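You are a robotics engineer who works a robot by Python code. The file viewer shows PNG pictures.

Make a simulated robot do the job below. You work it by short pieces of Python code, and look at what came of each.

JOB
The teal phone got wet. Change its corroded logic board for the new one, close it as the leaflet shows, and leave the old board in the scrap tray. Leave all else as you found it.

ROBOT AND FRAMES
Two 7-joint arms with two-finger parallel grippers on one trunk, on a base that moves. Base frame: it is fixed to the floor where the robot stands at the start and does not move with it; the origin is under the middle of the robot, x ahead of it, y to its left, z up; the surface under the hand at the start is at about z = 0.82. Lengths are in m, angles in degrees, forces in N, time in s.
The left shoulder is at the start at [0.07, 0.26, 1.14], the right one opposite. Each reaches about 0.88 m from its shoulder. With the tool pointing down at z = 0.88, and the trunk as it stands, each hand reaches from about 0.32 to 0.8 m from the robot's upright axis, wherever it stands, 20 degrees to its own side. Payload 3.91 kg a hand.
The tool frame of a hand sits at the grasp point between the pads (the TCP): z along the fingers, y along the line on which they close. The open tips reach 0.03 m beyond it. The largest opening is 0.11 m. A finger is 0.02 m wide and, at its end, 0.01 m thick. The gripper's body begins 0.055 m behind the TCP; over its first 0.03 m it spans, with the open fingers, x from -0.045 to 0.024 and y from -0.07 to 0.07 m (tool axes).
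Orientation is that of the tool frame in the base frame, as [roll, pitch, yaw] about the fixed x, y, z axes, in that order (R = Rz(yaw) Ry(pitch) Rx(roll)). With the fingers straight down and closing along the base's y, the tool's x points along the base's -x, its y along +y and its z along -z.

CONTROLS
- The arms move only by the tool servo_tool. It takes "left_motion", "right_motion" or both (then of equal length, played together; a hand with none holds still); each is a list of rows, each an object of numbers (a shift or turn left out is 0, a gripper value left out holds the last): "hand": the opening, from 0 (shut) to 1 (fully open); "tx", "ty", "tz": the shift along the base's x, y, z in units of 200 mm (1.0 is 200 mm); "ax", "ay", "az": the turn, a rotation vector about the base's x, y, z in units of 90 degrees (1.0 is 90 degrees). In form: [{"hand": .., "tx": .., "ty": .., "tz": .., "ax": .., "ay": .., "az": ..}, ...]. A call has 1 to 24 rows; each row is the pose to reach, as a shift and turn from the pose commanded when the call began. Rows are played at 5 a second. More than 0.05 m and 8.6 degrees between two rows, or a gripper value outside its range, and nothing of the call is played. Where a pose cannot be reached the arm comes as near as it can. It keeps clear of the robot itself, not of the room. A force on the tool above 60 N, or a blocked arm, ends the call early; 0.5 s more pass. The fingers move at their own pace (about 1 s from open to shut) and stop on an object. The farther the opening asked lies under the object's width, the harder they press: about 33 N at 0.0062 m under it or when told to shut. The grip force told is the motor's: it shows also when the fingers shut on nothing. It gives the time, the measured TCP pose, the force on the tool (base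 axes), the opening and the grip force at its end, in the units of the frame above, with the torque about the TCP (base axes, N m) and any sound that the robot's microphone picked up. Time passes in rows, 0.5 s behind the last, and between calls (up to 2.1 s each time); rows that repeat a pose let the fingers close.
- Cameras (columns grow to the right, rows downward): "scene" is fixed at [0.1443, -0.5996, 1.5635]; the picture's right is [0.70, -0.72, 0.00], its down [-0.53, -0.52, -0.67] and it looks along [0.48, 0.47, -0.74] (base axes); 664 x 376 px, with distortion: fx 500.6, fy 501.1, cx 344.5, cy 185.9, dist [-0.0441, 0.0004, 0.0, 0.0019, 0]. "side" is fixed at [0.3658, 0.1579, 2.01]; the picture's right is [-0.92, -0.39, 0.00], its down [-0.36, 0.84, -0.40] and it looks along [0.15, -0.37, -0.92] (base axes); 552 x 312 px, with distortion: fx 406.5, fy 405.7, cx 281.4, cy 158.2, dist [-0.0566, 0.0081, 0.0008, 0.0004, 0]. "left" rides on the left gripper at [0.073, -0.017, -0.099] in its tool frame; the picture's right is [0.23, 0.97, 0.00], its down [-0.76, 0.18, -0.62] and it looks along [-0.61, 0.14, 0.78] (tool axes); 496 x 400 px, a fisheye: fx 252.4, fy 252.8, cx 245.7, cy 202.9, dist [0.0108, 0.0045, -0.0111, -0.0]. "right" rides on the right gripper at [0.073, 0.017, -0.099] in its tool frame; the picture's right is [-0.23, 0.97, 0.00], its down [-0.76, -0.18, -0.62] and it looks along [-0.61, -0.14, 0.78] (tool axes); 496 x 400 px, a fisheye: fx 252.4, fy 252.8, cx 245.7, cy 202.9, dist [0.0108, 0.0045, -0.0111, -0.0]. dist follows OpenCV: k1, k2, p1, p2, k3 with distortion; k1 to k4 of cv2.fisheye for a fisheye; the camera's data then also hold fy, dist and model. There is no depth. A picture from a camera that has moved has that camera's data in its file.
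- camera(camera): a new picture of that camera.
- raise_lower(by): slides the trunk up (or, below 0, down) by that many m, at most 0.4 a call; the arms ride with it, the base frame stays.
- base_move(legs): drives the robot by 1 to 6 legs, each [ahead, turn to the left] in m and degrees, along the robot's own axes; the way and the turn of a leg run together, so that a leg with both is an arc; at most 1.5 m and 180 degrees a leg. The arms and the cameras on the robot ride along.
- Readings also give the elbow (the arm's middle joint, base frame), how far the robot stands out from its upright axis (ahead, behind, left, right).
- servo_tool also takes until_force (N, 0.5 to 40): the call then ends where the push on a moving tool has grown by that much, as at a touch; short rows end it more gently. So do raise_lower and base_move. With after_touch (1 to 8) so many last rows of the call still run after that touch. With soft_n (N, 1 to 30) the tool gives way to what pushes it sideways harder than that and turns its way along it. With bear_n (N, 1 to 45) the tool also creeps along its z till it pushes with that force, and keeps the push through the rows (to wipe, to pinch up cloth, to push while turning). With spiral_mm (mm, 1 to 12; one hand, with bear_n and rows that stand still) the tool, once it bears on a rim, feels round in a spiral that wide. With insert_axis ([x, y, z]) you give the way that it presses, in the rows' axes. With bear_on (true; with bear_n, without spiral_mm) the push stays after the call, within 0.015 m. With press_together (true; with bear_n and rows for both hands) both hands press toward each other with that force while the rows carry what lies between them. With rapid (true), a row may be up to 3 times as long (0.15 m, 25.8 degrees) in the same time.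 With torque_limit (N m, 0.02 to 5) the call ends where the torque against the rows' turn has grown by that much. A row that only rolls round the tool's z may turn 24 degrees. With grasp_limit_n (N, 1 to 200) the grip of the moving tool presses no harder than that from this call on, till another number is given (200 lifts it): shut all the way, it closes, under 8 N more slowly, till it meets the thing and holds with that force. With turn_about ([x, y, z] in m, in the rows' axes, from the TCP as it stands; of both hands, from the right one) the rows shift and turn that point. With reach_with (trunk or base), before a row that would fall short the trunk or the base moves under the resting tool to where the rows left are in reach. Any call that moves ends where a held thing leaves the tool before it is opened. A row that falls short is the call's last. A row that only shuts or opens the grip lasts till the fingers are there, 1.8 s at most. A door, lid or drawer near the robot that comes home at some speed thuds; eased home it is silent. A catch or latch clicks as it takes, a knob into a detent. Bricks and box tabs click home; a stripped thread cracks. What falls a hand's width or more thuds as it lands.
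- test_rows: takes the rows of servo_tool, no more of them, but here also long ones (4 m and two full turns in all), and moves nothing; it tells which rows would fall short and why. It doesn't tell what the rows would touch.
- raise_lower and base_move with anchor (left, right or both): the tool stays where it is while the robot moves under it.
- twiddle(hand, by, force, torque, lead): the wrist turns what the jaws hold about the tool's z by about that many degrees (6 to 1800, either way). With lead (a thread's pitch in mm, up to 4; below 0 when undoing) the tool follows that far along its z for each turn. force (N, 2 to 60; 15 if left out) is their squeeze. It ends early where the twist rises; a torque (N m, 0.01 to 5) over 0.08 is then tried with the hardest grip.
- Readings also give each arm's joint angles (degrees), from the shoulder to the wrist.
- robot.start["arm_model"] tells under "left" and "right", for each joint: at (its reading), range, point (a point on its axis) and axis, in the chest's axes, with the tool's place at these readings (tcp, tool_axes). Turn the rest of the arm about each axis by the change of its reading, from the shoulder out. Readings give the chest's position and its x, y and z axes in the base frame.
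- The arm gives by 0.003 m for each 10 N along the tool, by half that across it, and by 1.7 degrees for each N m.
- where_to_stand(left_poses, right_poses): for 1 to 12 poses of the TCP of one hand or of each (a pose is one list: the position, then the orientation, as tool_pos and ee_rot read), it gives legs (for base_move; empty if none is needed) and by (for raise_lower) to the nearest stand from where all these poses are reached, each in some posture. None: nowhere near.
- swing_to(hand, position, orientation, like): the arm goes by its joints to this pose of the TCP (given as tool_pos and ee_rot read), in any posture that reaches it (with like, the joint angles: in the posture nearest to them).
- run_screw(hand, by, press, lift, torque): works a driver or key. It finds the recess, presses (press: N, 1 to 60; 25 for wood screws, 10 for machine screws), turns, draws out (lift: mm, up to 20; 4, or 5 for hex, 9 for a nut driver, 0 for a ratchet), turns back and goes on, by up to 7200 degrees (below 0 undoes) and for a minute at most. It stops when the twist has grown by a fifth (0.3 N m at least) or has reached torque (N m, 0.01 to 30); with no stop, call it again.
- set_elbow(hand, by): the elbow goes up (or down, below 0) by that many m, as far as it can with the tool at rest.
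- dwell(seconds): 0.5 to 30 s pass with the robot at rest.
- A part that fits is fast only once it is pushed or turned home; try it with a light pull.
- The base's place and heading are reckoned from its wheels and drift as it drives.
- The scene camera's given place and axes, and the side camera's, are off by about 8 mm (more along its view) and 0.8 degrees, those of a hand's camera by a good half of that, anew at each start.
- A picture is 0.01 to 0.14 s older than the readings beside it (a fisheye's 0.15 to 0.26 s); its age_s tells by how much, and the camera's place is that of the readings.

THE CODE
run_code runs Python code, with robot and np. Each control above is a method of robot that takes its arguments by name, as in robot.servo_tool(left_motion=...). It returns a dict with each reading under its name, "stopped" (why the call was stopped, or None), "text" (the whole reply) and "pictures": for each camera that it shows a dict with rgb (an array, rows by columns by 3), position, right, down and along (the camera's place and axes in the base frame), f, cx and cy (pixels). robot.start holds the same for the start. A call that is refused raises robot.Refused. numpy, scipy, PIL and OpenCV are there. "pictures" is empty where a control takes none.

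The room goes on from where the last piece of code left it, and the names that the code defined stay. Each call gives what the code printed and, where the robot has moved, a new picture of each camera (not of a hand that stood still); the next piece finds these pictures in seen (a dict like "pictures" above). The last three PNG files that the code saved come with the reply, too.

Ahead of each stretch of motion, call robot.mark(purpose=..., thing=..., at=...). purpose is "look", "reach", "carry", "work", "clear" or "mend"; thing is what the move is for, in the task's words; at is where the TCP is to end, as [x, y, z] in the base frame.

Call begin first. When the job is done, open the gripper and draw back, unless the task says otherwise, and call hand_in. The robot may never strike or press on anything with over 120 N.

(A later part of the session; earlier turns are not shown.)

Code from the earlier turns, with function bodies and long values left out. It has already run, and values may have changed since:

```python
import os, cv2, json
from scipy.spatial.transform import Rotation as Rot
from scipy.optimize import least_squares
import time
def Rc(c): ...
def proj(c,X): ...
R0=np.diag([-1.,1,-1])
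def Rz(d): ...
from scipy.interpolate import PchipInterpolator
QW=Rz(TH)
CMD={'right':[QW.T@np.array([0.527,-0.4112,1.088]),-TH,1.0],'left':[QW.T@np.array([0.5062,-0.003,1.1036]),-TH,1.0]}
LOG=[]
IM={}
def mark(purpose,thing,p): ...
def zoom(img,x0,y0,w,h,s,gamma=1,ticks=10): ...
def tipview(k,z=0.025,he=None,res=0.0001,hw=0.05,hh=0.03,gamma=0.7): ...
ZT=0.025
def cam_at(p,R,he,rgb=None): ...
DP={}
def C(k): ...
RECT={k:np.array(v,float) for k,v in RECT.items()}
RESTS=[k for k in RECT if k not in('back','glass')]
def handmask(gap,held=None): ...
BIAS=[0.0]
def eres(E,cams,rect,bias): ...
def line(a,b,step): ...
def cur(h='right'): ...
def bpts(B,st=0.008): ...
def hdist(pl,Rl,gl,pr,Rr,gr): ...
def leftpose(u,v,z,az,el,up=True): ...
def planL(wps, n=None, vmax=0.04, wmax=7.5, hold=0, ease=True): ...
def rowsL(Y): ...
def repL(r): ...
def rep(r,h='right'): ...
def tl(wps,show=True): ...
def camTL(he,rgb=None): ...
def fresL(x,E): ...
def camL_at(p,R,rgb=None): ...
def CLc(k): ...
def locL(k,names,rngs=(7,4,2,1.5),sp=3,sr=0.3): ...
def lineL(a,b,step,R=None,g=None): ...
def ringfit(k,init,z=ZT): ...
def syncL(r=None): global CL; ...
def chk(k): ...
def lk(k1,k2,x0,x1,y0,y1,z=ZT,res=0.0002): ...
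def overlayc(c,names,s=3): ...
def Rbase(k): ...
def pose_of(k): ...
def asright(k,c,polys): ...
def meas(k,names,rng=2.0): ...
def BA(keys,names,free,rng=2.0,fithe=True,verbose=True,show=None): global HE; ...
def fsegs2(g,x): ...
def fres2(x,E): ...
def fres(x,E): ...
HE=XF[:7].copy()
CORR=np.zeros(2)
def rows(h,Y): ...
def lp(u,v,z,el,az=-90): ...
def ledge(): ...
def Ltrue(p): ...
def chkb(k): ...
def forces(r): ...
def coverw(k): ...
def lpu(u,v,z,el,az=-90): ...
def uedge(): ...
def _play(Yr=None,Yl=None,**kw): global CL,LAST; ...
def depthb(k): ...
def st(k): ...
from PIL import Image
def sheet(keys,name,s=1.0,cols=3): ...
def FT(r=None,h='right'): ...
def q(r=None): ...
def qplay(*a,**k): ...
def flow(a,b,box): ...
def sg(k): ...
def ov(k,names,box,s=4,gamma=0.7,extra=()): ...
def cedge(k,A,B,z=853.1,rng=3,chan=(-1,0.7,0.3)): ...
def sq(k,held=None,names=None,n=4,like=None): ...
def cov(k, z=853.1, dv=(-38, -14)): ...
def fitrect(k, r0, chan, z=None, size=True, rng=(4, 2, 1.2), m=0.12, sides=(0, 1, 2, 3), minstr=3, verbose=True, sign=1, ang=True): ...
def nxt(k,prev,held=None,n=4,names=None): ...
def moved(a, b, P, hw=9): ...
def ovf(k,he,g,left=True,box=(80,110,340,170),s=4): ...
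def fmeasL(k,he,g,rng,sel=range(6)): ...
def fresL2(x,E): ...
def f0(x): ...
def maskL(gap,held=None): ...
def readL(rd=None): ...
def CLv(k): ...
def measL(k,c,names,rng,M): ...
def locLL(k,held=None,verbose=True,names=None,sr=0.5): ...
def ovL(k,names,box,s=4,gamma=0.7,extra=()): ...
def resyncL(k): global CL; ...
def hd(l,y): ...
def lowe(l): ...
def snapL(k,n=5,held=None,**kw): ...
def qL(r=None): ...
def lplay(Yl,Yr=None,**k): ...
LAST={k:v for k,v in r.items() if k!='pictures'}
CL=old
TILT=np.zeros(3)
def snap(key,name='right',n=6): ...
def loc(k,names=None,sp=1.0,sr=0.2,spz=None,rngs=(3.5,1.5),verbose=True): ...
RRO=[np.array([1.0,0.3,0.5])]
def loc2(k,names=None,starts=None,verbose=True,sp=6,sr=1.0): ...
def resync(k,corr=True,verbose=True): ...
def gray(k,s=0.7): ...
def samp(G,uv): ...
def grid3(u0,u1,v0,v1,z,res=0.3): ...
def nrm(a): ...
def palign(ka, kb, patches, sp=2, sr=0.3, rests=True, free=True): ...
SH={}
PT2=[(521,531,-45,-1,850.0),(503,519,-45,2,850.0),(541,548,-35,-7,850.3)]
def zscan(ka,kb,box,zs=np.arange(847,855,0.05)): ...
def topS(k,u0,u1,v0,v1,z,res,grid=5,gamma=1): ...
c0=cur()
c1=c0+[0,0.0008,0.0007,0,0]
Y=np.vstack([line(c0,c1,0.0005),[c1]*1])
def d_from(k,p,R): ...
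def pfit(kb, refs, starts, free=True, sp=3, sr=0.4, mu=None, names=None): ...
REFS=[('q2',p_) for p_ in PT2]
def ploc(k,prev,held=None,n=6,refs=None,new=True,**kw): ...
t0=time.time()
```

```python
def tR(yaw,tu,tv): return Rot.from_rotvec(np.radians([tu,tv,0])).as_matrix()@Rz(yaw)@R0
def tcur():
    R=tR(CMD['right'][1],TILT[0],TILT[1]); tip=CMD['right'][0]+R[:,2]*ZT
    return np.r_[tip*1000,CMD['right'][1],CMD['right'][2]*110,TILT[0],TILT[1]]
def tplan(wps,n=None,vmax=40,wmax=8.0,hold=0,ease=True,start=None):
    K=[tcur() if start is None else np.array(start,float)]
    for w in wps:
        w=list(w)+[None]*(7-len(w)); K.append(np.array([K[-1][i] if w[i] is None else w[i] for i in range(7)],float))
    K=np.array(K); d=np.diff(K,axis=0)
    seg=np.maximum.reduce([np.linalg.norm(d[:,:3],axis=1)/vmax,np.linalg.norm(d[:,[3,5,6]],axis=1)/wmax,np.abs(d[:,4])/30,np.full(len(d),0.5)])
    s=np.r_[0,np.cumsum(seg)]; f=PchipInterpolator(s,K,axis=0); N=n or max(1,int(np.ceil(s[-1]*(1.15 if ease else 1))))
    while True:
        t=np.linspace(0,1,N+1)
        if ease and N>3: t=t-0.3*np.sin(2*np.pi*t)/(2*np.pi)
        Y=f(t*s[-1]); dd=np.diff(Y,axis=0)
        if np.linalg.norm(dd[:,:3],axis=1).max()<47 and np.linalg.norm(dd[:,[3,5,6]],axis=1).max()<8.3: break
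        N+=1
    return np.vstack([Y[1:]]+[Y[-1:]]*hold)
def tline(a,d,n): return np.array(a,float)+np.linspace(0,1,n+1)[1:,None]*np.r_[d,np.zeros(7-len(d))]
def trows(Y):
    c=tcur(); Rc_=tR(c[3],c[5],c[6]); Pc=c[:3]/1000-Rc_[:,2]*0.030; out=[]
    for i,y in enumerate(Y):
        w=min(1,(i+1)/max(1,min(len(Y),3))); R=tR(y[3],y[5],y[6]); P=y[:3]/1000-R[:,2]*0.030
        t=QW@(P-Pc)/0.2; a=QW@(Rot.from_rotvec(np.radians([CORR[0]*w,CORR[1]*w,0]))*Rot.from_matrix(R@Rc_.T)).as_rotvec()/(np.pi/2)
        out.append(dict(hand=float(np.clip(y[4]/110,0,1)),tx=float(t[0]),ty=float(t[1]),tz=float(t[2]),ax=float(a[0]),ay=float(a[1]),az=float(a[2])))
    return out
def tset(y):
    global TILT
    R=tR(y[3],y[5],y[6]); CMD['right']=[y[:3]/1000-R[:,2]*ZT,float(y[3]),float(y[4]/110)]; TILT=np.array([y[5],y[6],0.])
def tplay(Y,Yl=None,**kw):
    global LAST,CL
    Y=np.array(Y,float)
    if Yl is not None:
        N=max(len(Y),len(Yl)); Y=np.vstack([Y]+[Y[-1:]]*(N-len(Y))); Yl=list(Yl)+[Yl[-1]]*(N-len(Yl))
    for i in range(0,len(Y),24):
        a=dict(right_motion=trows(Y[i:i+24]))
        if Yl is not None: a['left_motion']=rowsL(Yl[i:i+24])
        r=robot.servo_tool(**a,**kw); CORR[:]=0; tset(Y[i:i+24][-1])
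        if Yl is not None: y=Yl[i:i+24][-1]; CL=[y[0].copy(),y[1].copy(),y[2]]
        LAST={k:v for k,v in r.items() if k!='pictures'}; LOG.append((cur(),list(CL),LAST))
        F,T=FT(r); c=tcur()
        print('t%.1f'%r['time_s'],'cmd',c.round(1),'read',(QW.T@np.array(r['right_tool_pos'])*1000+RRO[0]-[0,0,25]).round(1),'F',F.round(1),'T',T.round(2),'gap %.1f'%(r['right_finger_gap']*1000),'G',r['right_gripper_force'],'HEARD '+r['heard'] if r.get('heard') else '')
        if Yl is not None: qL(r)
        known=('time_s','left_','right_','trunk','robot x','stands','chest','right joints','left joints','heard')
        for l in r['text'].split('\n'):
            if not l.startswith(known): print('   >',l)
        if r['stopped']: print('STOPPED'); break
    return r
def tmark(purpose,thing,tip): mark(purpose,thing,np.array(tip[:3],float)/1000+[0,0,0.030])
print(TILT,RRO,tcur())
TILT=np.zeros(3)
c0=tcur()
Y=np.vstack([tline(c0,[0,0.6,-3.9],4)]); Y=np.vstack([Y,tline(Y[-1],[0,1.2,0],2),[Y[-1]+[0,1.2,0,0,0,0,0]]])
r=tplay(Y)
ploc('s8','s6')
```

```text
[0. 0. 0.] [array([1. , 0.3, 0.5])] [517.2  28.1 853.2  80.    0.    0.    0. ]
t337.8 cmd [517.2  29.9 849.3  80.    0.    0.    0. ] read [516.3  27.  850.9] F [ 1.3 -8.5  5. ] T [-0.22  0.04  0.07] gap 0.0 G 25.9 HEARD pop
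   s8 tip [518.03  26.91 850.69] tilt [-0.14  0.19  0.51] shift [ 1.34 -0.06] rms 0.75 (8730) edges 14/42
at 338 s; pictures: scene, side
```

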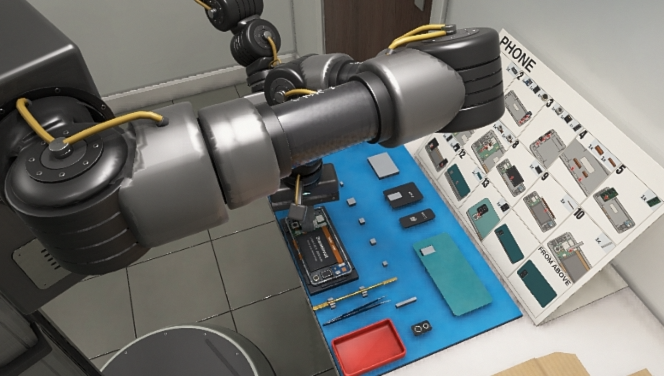

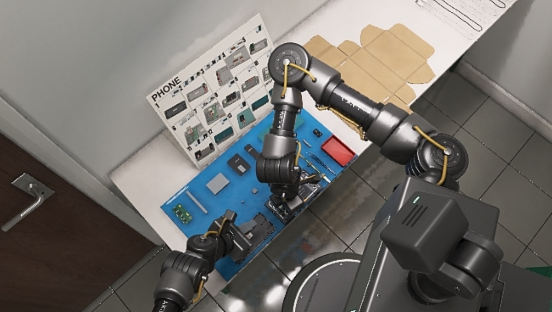

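```python
def ploc(k,prev,held=None,n=6,refs=None,new=True,**kw):
    if new: snap(k,n=n); IM[k]['held']=held
    pp,Rp=pose_of(prev); rd_=IM[k]['read']
    dp=QW.T@np.array(rd_['right_tool_pos'])*1000+RRO[0]-IM[k]['cmd'][0]*1000+Rbase(k)[:,2]*5+[0,0,5]
    S=[np.r_[0,0,0,0,0,DP[prev][5]],np.r_[dp,0,0,DP[prev][5]]]
    d=d_from(k,pp,Rp)
    if np.abs(d[:3]).max()<8 and np.abs(d[3:]).max()<4: S=[d]+S
    return pfit(k,REFS if refs is None else refs,S,**kw)
ploc('s8','s6',new=False,sp=5)
Image.fromarray(np.hstack([topS(k,480,530,5,65,852,0.08,gamma=0.7) for k in ['s6','s8']])).save('a.png')
snapL('l40')
Image.fromarray(np.hstack([zoom(IM[k]['rgb'],210,30,100,90,9,gamma=0.7) for k in ['l39','l40']])).save('b.png')
```

```text
s8 tip [516.04  24.94 851.06] tilt [-0.43 -0.32  0.5 ] shift [-0.82 -0.04] rms 0.31 (8730) edges 58/75
   l40 lower [526.81 148.59 905.7 ] upper [526.82 135.15 919.42] el 44.41 az 90.21 roll -0.18 d [ 0.53 -0.51  6.53  0.31  0.31  0.21] sd [0.19 0.37 0.49] score 116/211
at 338 s; pictures: a.png, b.png
```

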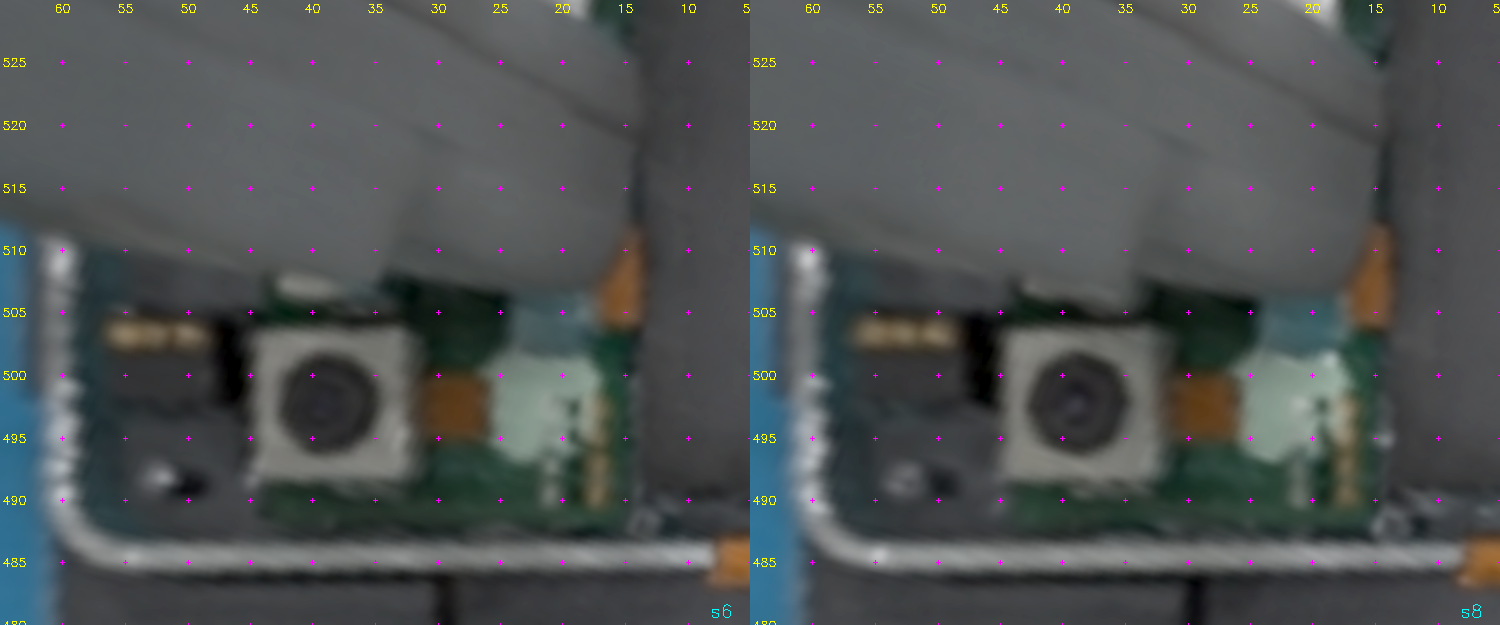

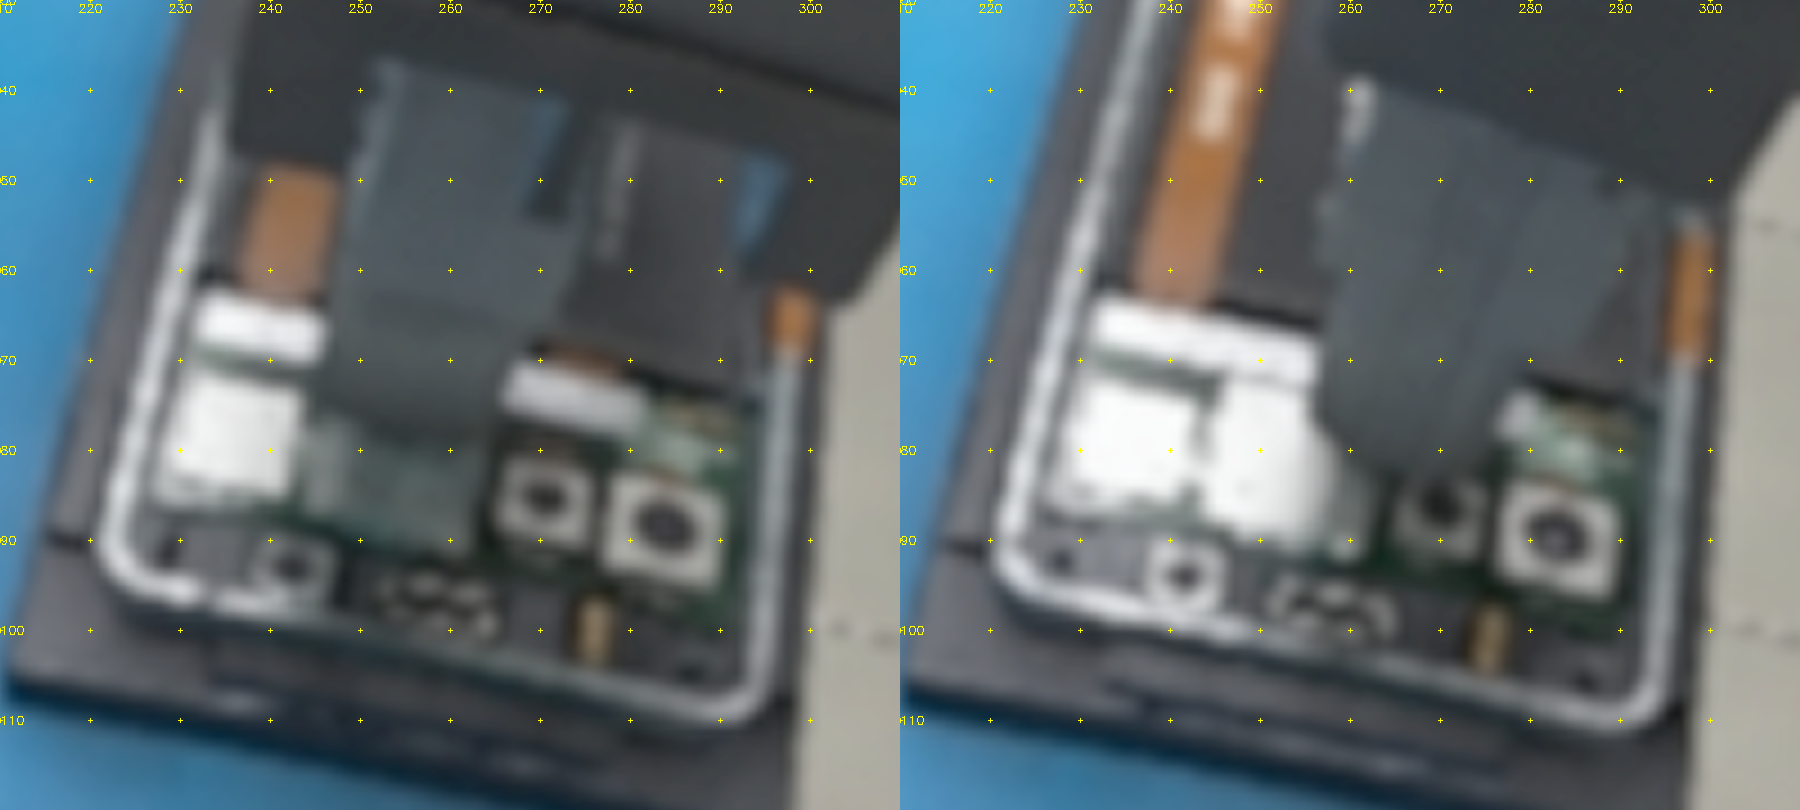

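```python
sv=DP['s8'].copy(); pfit('s8',[],[sv],sp=5,sr=0.15,mu=sv); DP['s8']=sv
tmark('reach','main camera',[497.5,38.3,851.3])
c0=tcur()
Y=tline(c0,[0,-7.5,1.8],5)
Y2=tplan([(514,22,856,84,4),(498.5,37.5,858.5,172,17),(497.8,38.3,856,180,17.5)],start=Y[-1],hold=1)
print(len(Y2))
r=tplay(np.vstack([Y,Y2]))
ploc('t0','s6')
Image.fromarray(topS('t0',480,560,-10,65,852,0.08,gamma=0.7)).save('a.png')
```

```text
s8 tip [516.57  24.99 850.67] tilt [-0.5  -0.28  0.49] shift [0. 0.] rms 0.00 (0) edges 71/75
17
t343.0 cmd [497.8  38.3 856.  180.   17.5   0.    0. ] read [497.5  38.1 855.8] F [0.3 0.  0.6] T [0.01 0.02 0.05] gap 19.8 G 0.1 
   t0 tip [498.76  38.9  856.01] tilt [ 0.12 -0.01  0.49] shift [1.26 0.26] rms 0.41 (8730) edges 5/5
at 343 s; pictures: scene, right, side, a.png
```

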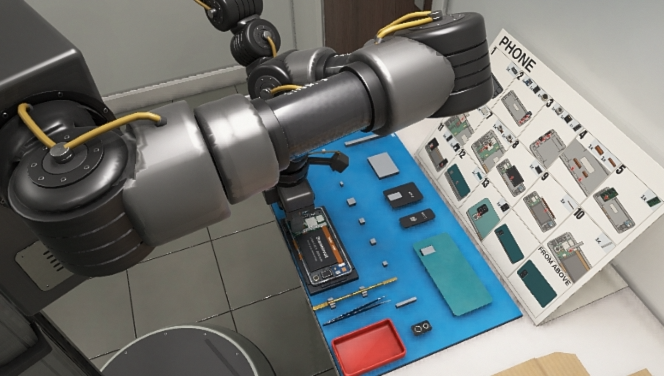

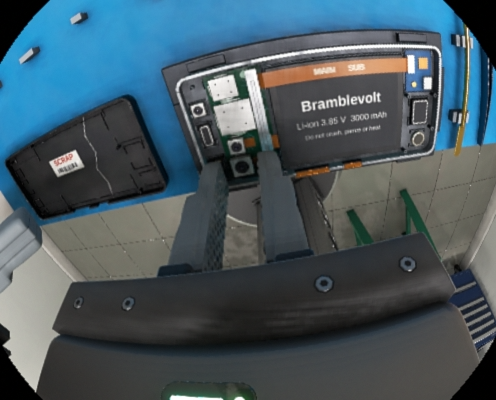

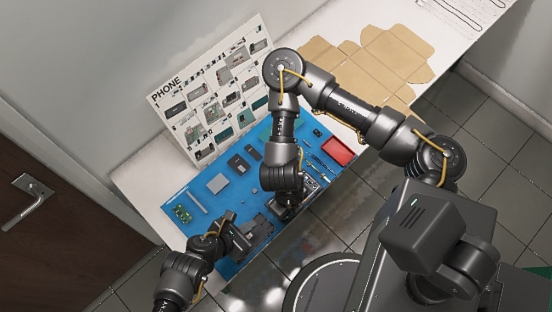

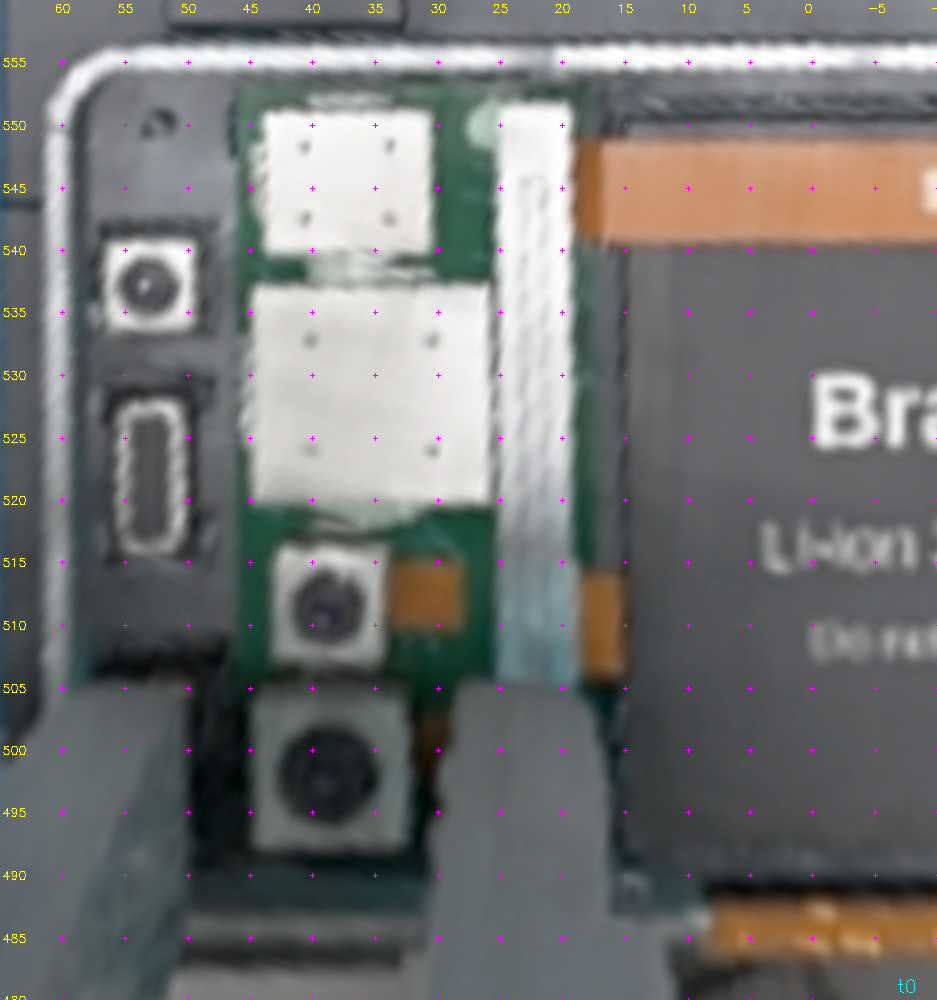

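```python
def tsync(k,corr=True,rel=True):
    # believed pose := seen pose (in the phone's frame if rel)
    p,R=pose_of(k); tip=(p+R@[0,0,ZT])*1000
    if rel: tip[:2]-=SH.get(k,np.zeros(2))
    c=tcur(); old=c[:3].copy(); c[:3]=tip; tset(c)
    if corr: CORR[:]=-DP[k][3:5]
    print('   sync',(tip-old).round(2),'corr',CORR.round(2))
tsync('t0')
c0=tcur(); Y=tplan([(498.0,38.5,853.2,180,17.5)],n=3); Y=np.vstack([Y,tline(Y[-1],[0,0,-3.0],8)])
r=tplay(Y,until_force=1.5)
ploc('t1','t0')
Image.fromarray(topS('t1',480,530,5,65,852,0.08,gamma=0.7)).save('a.png')
```

```text
sync [-0.3   0.34  0.01] corr [-0.12  0.01]
t345.3 cmd [498.   38.5 850.2 180.   17.5   0.    0. ] read [497.5  38.7 851. ] F [-0.4 -0.1  1. ] T [ 0.02 -0.   -0.03] gap 17.7 G 0.0 
   t1 tip [498.92  38.32 850.98] tilt [ 0.   -0.01  0.68] shift [1.1  0.02] rms 0.42 (8730) edges 0/0
at 345 s; pictures: scene, right, side, a.png
```

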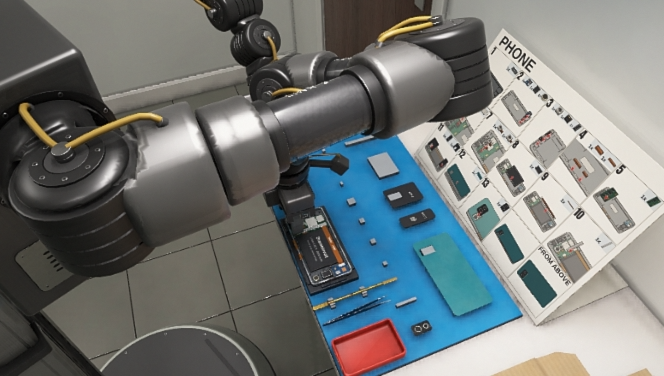

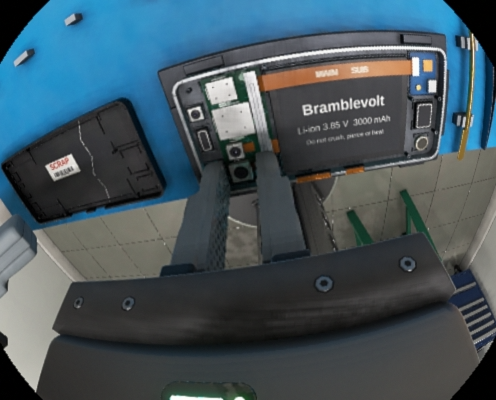

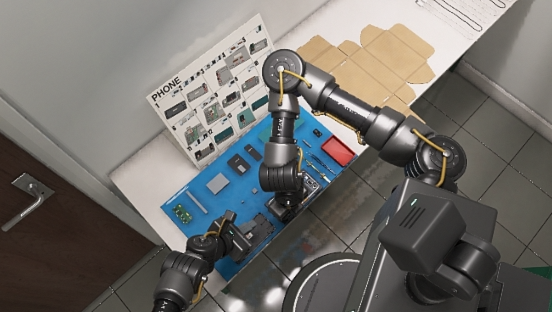

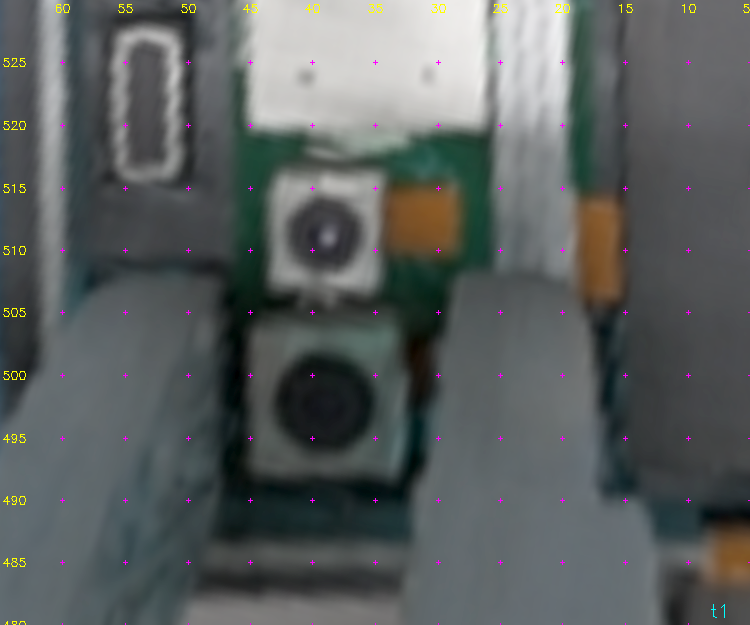

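```python
c0=tcur(); c1=c0+[0,0.2,0.6,0,0,0,0]; c1[4]=10.8
r=tplay([c1]*4)
if r['right_gripper_force']>3:
    tmark('carry','main camera',[615.9,-39.2,844])
    r=tplay(np.vstack([tline(c1,[0,0,4],3),tline(c1+[0,0,4,0,0,0,0],[0,0,6],2)]))
ploc('t2','t1',held=(-0.008,0.008,-0.013,0.007))
Image.fromarray(np.hstack([zoom(IM[k]['rgb'],190,120,100,90,8,gamma=0.6,ticks=0) for k in ['t1','t2']])).save('a.png')
```

```text
t347.1 cmd [498.   38.7 850.8 180.   10.8   0.    0. ] read [498.1  39.1 850.8] F [-0.4  0.4  0.4] T [-0.05  0.08 -0.03] gap 12.2 G 0.0 HEARD snap
   > stopped in row 4 (right hand): the held thing left the tool; the commanded pose is now the measured one
STOPPED
   t2 tip [498.89  37.64 850.81] tilt [-0.34 -0.05  0.3 ] shift [-0.09  0.1 ] rms 0.46 (8730) edges 0/0
at 347 s; pictures: scene, right, side, a.png
```

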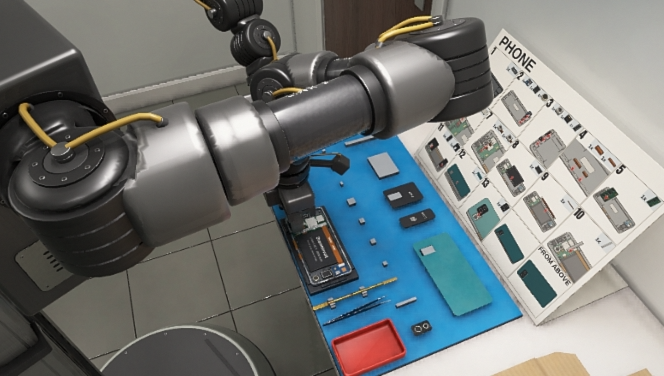

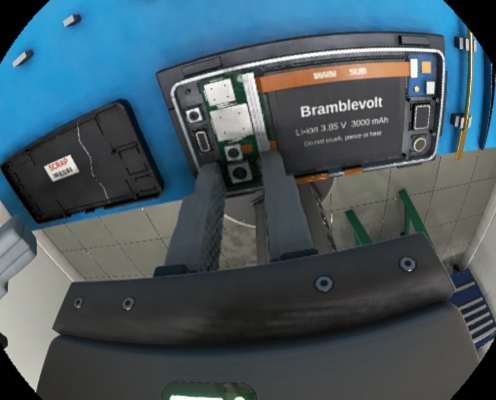

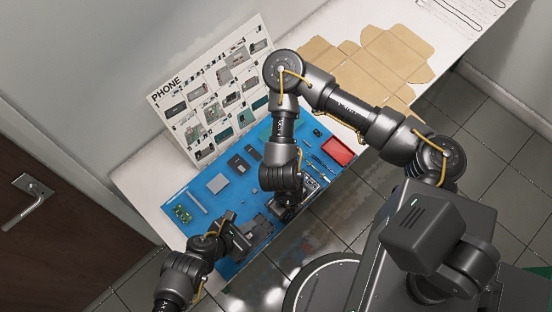

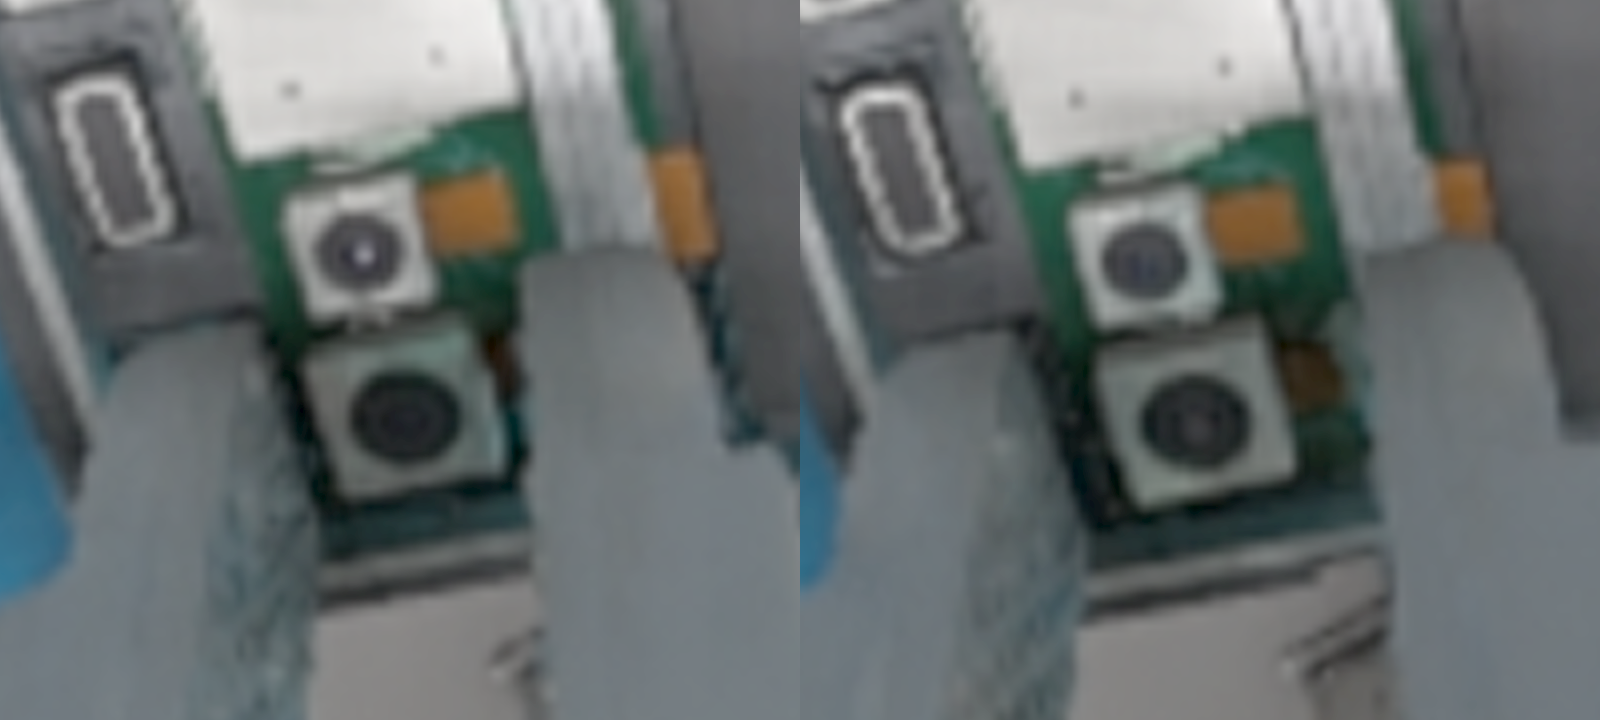

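```python
print(LAST['text'])
print({k:v for k,v in IM['t2']['read'].items() if k.startswith('right')})
r=robot.camera(camera='right'); print(r['text'])
for c_,l_,L_ in LOG:
    if L_['stopped'] and 'left the tool' in L_['stopped']: print(L_['time_s'],L_['right_finger_gap'],L_['right_gripper_force'],c_[4],L_.get('heard'))
```

```text
time_s: 347.1
left_tool_pos: [0.5486, -0.0509, 0.9264]
left_ee_rot: [-179.3, -45.9, -113.2]
left_wrist_force: [-0.3, 0.4, 0.5]
left_mean force: [0.04, 0.16, 0.15]
left_ft_torque: [0.03, -0.02, -0.02]
left_finger_gap: 0.0004
left_gripper_force: 23.8
left_joint angles: [90.9, 14.6, -119.0, 101.7, -19.8, 15.2, -113.1]
left_elbow: [0.5648, 0.3278, 1.2283]
right_tool_pos: [0.4736, -0.156, 0.8753]
right_ee_rot: [-179.7, -0.2, -22.4]
right_wrist_force: [-0.9, -0.3, 1.5]
right_mean force: [-0.2, 0.57, 0.37]
right_ft_torque: [-0.02, 0.09, -0.03]
right_finger_gap: 0.0122
right_gripper_force: 0.0
right_joint angles: [91.8, 18.5, -118.4, 131.1, -67.1, -16.9, 41.2]
right_elbow: [0.5572, -0.358, 1.237]
right joints allow a turn about the tool's z of: [130.0, -210.0]
trunk travel left (down, up): [-0.748, 0.192]
robot x, y, heading: [0.1216, -0.0024, 0.1]
stands out: [0.531, 0.284, 0.399, 0.432]
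chest position: [0.1211, -0.0003, 1.2383]
chest axes: [[1.0, -0.0003, -0.0001], [0.0003, 1.0, 0.0], [0.0001, 0.0, 1.0]]
heard: snap
stopped in row 4 (right hand): the held thing left the tool; the commanded pose is now the measured one
{'right_tool_pos': [0.4736, -0.156, 0.8753], 'right_ee_rot': [-179.7, -0.2, -22.4], 'right_wrist_force': [-0.9, -0.3, 1.5], 'right_mean force': [-0.2, 0.57, 0.37], 'right_ft_torque': [-0.02, 0.09, -0.03], 'right_finger_gap': 0.0122, 'right_gripper_force': 0.0, 'right_joint angles': [91.8, 18.5, -118.4, 131.1, -67.1, -16.9, 41.2], 'right_elbow': [0.5572, -0.358, 1.237], "right joints allow a turn about the tool's z of": [130.0, -210.0]}
taken
Traceback (most recent call last):
  File "code212", line 5, in <module>
    if L_['stopped'] and 'left the tool' in L_['stopped']: print(L_['time_s'],L_['right_finger_gap'],L_['right_gripper_force'],c_[4],L_.get('heard'))
       ~~^^^^^^^^^^^
KeyError: 'stopped'
at 347 s; pictures: none, as the robot has not moved
```

```python
for c_,l_,L_ in LOG:
    if 'left the tool' in (L_.get('stopped') or ''): print(L_['time_s'],L_['right_finger_gap'],L_['right_gripper_force'],c_[4],L_.get('heard'))
snap('t2b',n=4)
Image.fromarray(np.vstack([tipview(k,hh=0.015,he=HE) for k in ['t0','t1','t2','t2b']])).save('a.png')
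print(IM['t2b'].get('age_s'))
```

```text
33.0 0.0 25.6 0.0 None
37.2 0.0098 1.1 0.0 None
45.1 0.0 25.7 0.0 None
68.7 0.06 0.2 0.0 None
113.3 0.0481 0.2 0.0 None
124.2 0.0602 0.1 0.0 None
200.8 0.0612 0.1 0.0 None
347.1 0.0122 0.0 0.0108 snap
0.179
at 347 s; pictures: a.png
```

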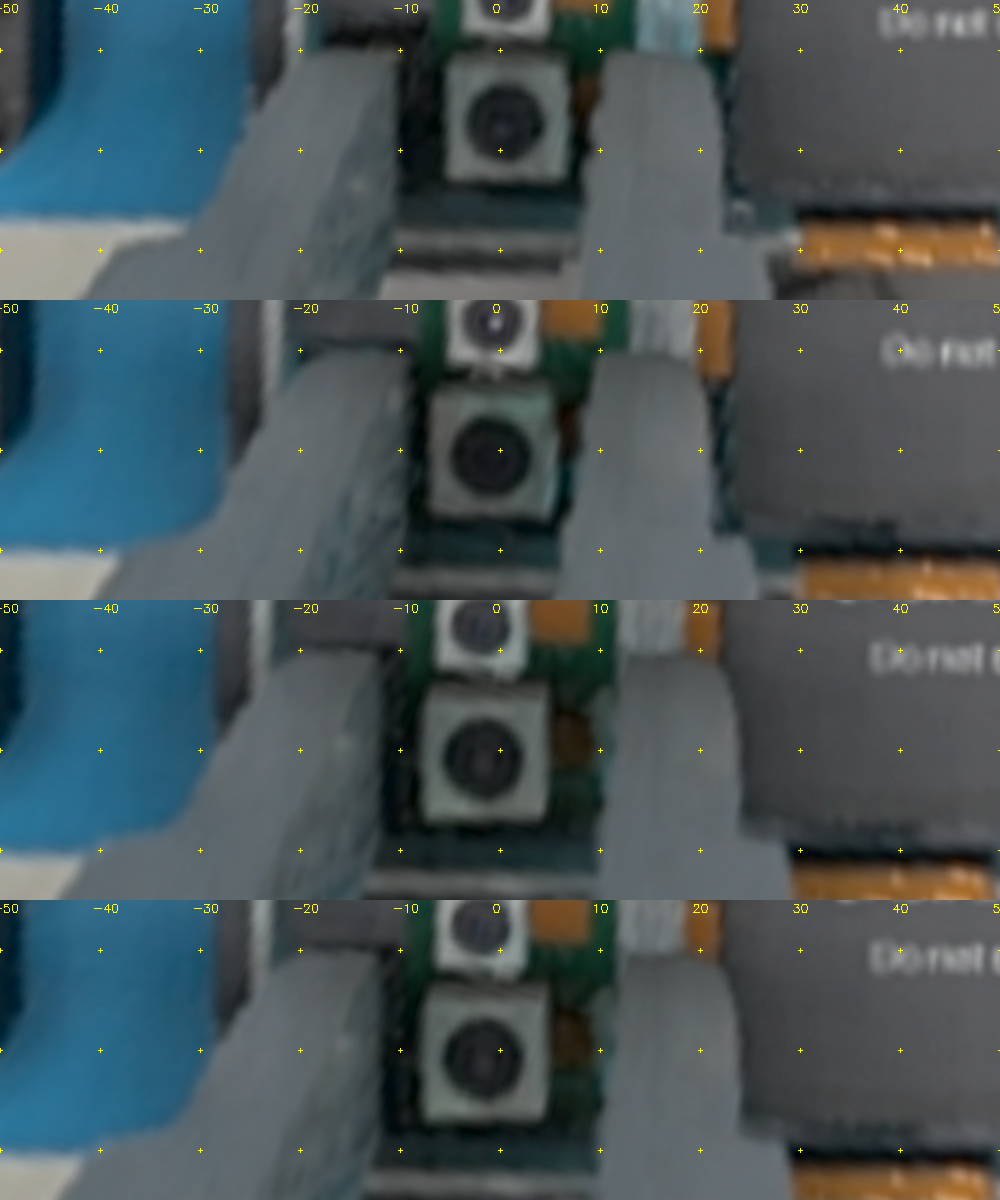

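```python
tset(np.array([498.4,38.6,850.85,180,12.3,0,0]))
tmark('mend','main camera',[498,45,850.3])
c0=tcur(); c0[4]=16.0
Y=np.vstack([tline(c0,[-0.4,1.8,-0.5],3)]); Y=np.vstack([Y,tline(Y[-1],[0,4.5,-0.4],5),[Y[-1]+[0,4.5,-0.4,0,0,0,0]]])
r=tplay(Y)
ploc('t3','t1')
Image.fromarray(np.hstack([zoom(IM[k]['rgb'],190,120,100,90,8,gamma=0.6,ticks=0) for k in ['t1','t3']])).save('a.png')
```

```text
t349.3 cmd [498.   44.9 850.  180.   16.    0.    0. ] read [498.5  42.3 850.4] F [-0.5 -5.7  3.8] T [-0.11  0.03  0.03] gap 15.5 G 0.0 
   t3 tip [498.49  42.13 850.47] tilt [-0.   -0.    0.62] shift [ 0.06 -0.03] rms 0.76 (8730) edges 0/1
at 349 s; pictures: scene, right, side, a.png
```

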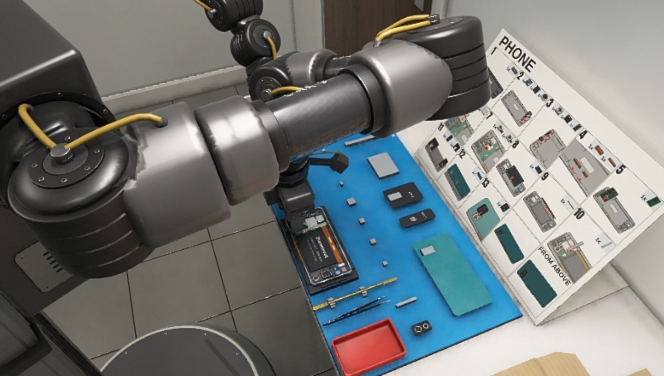

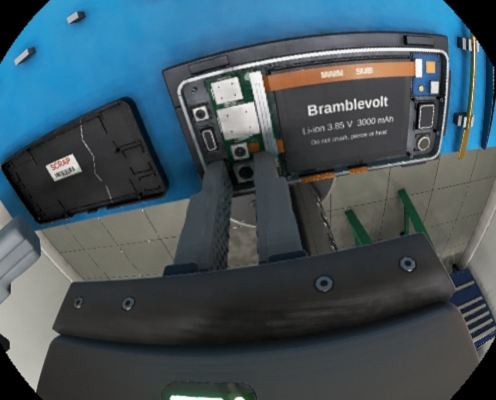

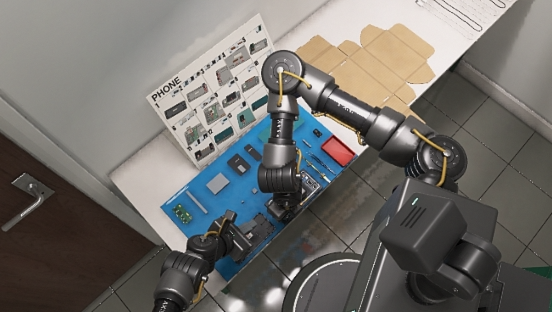

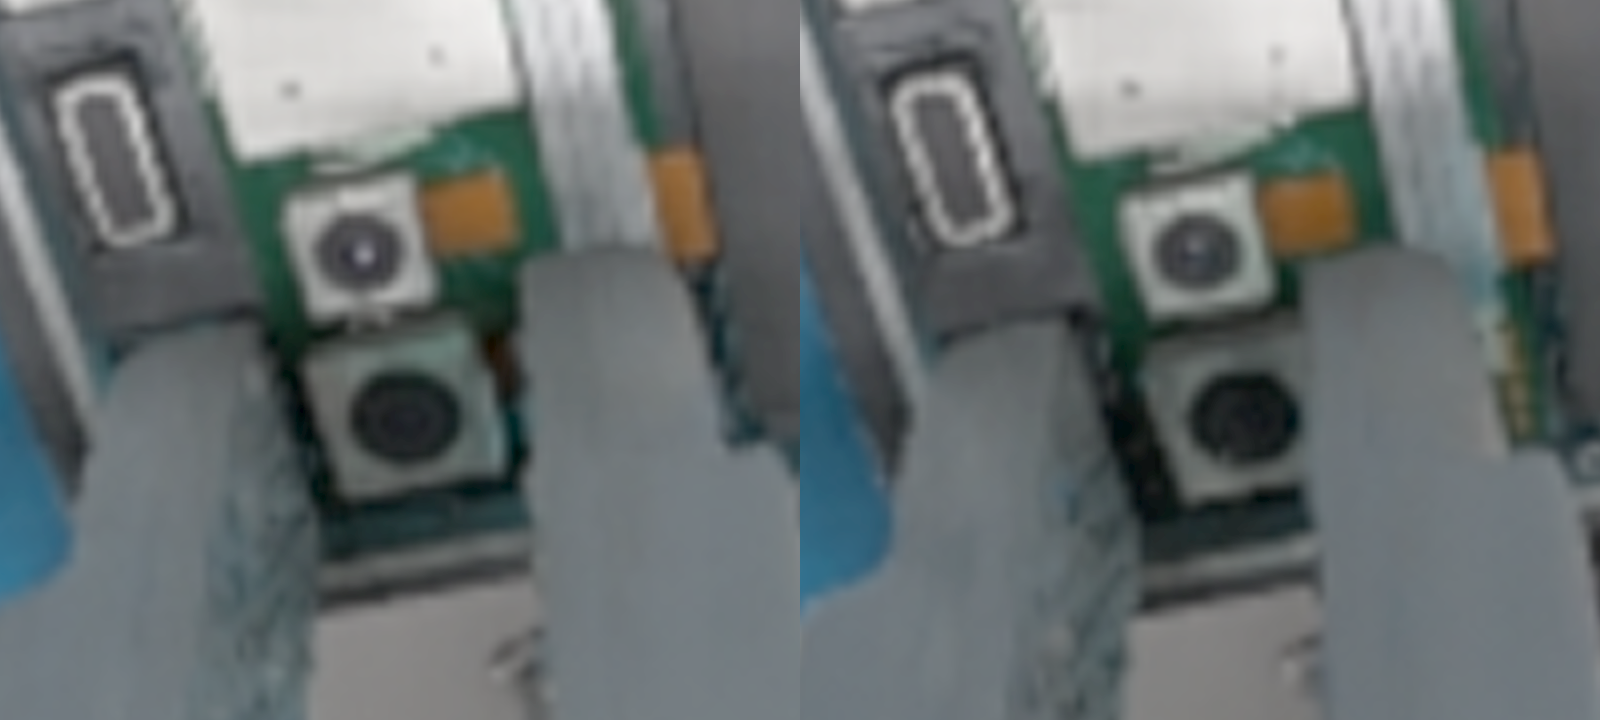

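```python
GC={}
def gray(k,s=0.7):
    key=(k,s,id(IM[k]['rgb']))
    if key not in GC: GC[key]=cv2.GaussianBlur(IM[k]['rgb'].astype(np.float32).mean(2),(0,0),s)
    return GC[key]
def pfit(kb,refs,starts,free=True,sp=3,sr=0.4,mu=None,names=None,verbose=True):
    M=handmask(IM[kb]['read']['right_finger_gap'],IM[kb].get('held'))
    p=IM[kb]['cmd'][0]; Rb=Rbase(kb); mu=np.zeros(6) if mu is None else mu
    def prep(d,sig,res):
        DP[kb]=np.array(d[:6],float); c0=C(kb); PP=[];Ta=[]
        for ka,p_ in refs:
            P=grid3(*p_,res)[0]; uv=proj(c0,P); ok=(uv[:,0]>6)&(uv[:,0]<490)&(uv[:,1]>6)&(uv[:,1]<394); ok[ok]=~M[uv[ok,1].round().astype(int),uv[ok,0].round().astype(int)]
            if ok.sum()*res**2<25: continue
            P=P[ok]; PP.append(P); Ta.append(nrm(samp(gray(ka,sig),proj(C(ka),P+np.r_[SH.get(ka,np.zeros(2)),0]/1000))))
        return PP,Ta
    def solve(d,sig,res,rg):
        PP,Ta=prep(d,sig,res); Gb=gray(kb,sig); E=meas(kb,names or RESTS,rg) if rg else []
        def f(d):
            c=cam_at(p+d[:3]/1000,Rot.from_rotvec(np.radians(d[3:6])).as_matrix()@Rb,HE)
            o=[(nrm(samp(Gb,proj(c,P+[d[6]/1000,d[7]/1000,0])))-T)*(res/0.6)*(sig/0.7)**0.5 for P,T in zip(PP,Ta)]
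            if E: o.append(np.concatenate(eres(E,{kb:c},RECT,BIAS[0]))/0.3)
            return np.r_[np.concatenate(o) if o else [],(d[:6]-mu)/np.array([sp]*3+[sr]*3),d[6:]/(0.6 if free and E else 0.01)]
        def J(d):
            f0=f(d); return np.stack([(f(d+h*e)-f0)/h for e,h in zip(np.eye(8),[.05,.05,.05,.02,.02,.02,.05,.05])],1)
        s=least_squares(f,d,jac=J,loss='soft_l1',x_scale=[1,1,1,.3,.3,.3,1,1],max_nfev=15)
        nP=sum(len(P) for P in PP); e=s.fun[nP:-8]*0.3; rms=np.sqrt(np.mean(s.fun[:nP]**2))/(res/0.6)/(sig/0.7)**0.5 if nP else 0
        return s.x,np.exp(-(e/0.35)**2).sum()-0.5*nP*(res/0.6)**2*rms**2-0.5*np.sum(s.fun[-8:]**2),rms,np.exp(-(e/0.35)**2).sum(),len(e),nP
    best=None; seen_=[]
    for d0 in starts:
        d=np.r_[d0,0,0]
        if refs: d=solve(d,2.5,1.0,0)[0]
        if any(np.abs(d-x).max()<0.2 for x in seen_): continue
        seen_.append(d)
        d=solve(d,1.2,0.7,3)[0]; o=solve(d,0.7,0.4,1.2)
        if best is None or o[1]>best[1]: best=o
    d=best[0]; DP[kb]=d[:6]; SH[kb]=d[6:]; pp,R=pose_of(kb); tip=(pp+R@[0,0,ZT])*1000
    if verbose: print('  ',kb,'tip',tip.round(2),'rel',(tip[:2]-d[6:]).round(2),'tilt',d[3:6].round(2),'rms %.2f (%d) edges %.0f/%d'%(best[2],best[5],best[3],best[4]))
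    return tip
t0=time.time()
for k,pv in [('t0','s6'),('t1','t0'),('t2','t1'),('t3','t1'),('s2','s1'),('r3','r2')]: ploc(k,pv,new=False)
print(time.time()-t0)
```

```text
t0 tip [497.56  38.64 856.56] rel [497.56  38.64] tilt [0.49 0.27 0.46] rms 0.41 (8730) edges 0/0
   t1 tip [497.75  38.09 850.95] rel [497.75  38.09] tilt [0.32 0.5  0.56] rms 0.42 (8730) edges 0/0
   t2 tip [498.4   36.99 851.41] rel [498.4   36.98] tilt [0.29 0.41 0.78] rms 0.40 (8730) edges 0/0
   t3 tip [498.34  40.7  851.2 ] rel [498.34  40.7 ] tilt [-0.    0.46  0.79] rms 0.43 (8730) edges 0/0
   s2 tip [503.14  22.63 850.76] rel [502.84  22.56] tilt [-0.34  0.1   0.46] rms 0.31 (8730) edges 61/70
   r3 tip [528.36  22.09 850.5 ] rel [528.63  21.86] tilt [-0.01  0.08  0.24] rms 0.39 (8500) edges 78/84
14.977282047271729
at 349 s; pictures: none, as the robot has not moved
```

```python
c0=tcur()
Y=tline(c0,[0,3.0,0.2],4); Y=np.vstack([Y,Y[-1:]])
r=tplay(Y)
ploc('t4','t3')
Image.fromarray(np.hstack([zoom(IM[k]['rgb'],190,120,100,90,8,gamma=0.6,ticks=0) for k in ['t3','t4']])).save('a.png')
```

```text
t350.4 cmd [498.   47.9 850.2 180.   16.    0.    0. ] read [498.5  42.7 850.3] F [  0.3 -13.4   4.8] T [-0.32 -0.01  0.05] gap 15.5 G 0.0 
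   t4 tip [498.35  40.85 851.24] rel [498.35  40.84] tilt [-0.33  0.49  0.77] rms 0.43 (8730) edges 0/0
at 350 s; pictures: scene, side, a.png
```

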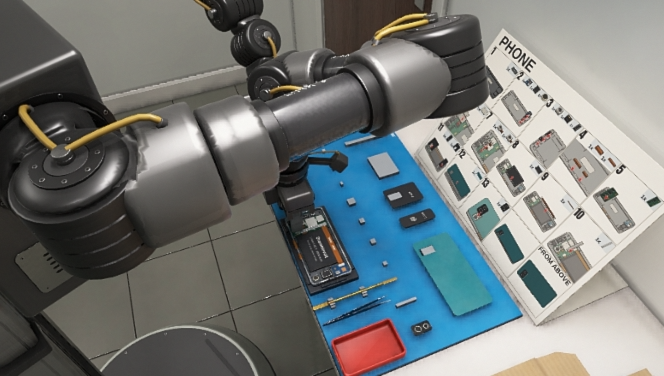

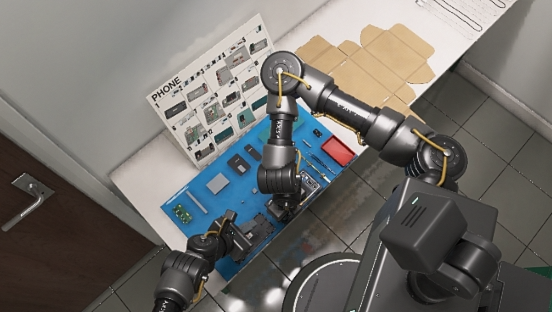

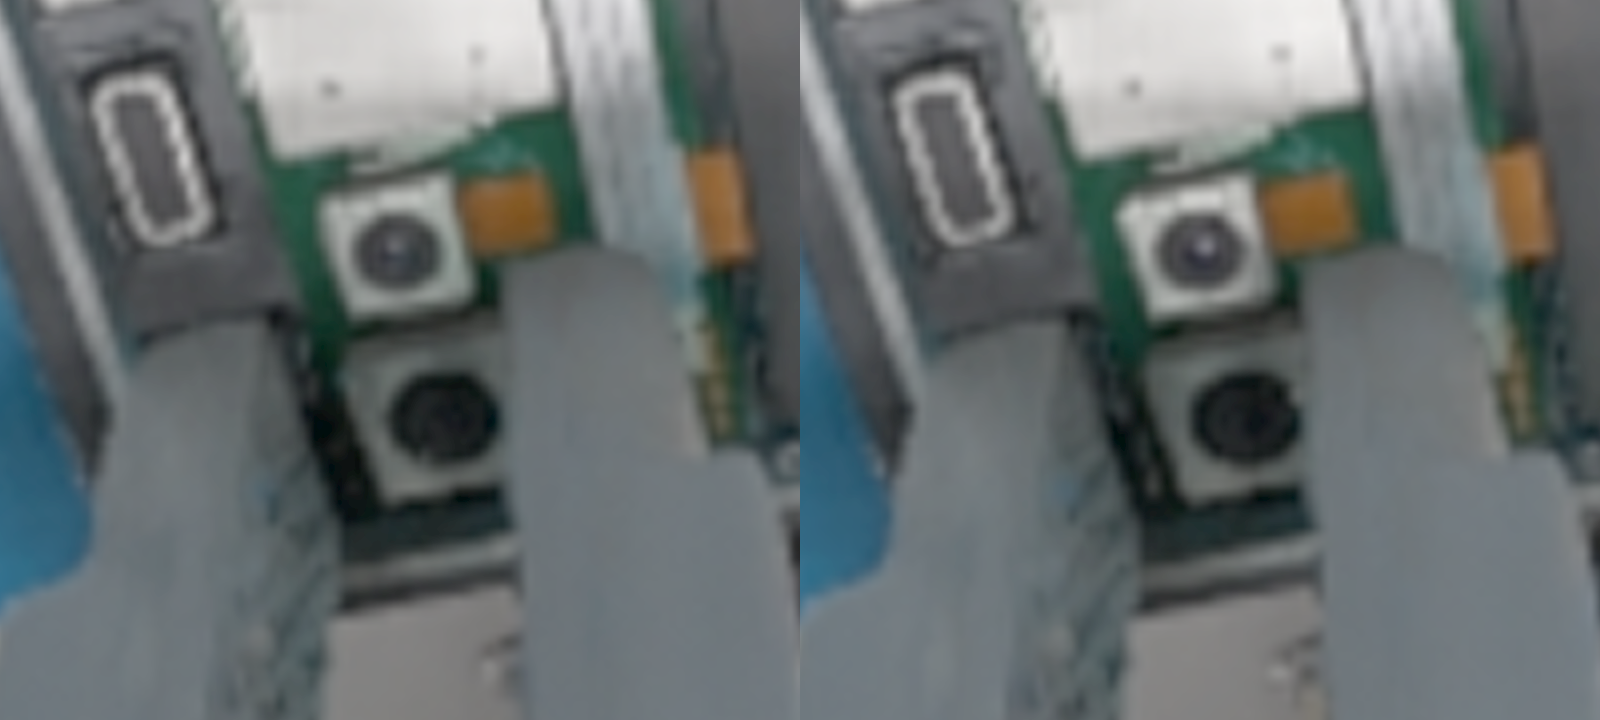

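```python
c0=tcur()
Y=tline(c0,[0,-1.2,1.8],4); Y=np.vstack([Y,Y[-1:]])
r=tplay(Y)
ploc('t5','t4')
Image.fromarray(np.hstack([zoom(IM[k]['rgb'],190,120,100,90,8,gamma=0.6,ticks=0) for k in ['t4','t5']])).save('a.png')
```

```text
t351.5 cmd [498.   46.7 852.  180.   16.    0.    0. ] read [498.4  42.2 850.5] F [ -0.4 -10.4  -1.4] T [-0.33  0.03  0.1 ] gap 15.8 G 0.9 
   t5 tip [498.29  40.98 851.45] rel [498.29  40.98] tilt [-0.51  0.45  0.75] rms 0.41 (8730) edges 0/0
at 352 s; pictures: scene, side, a.png
```

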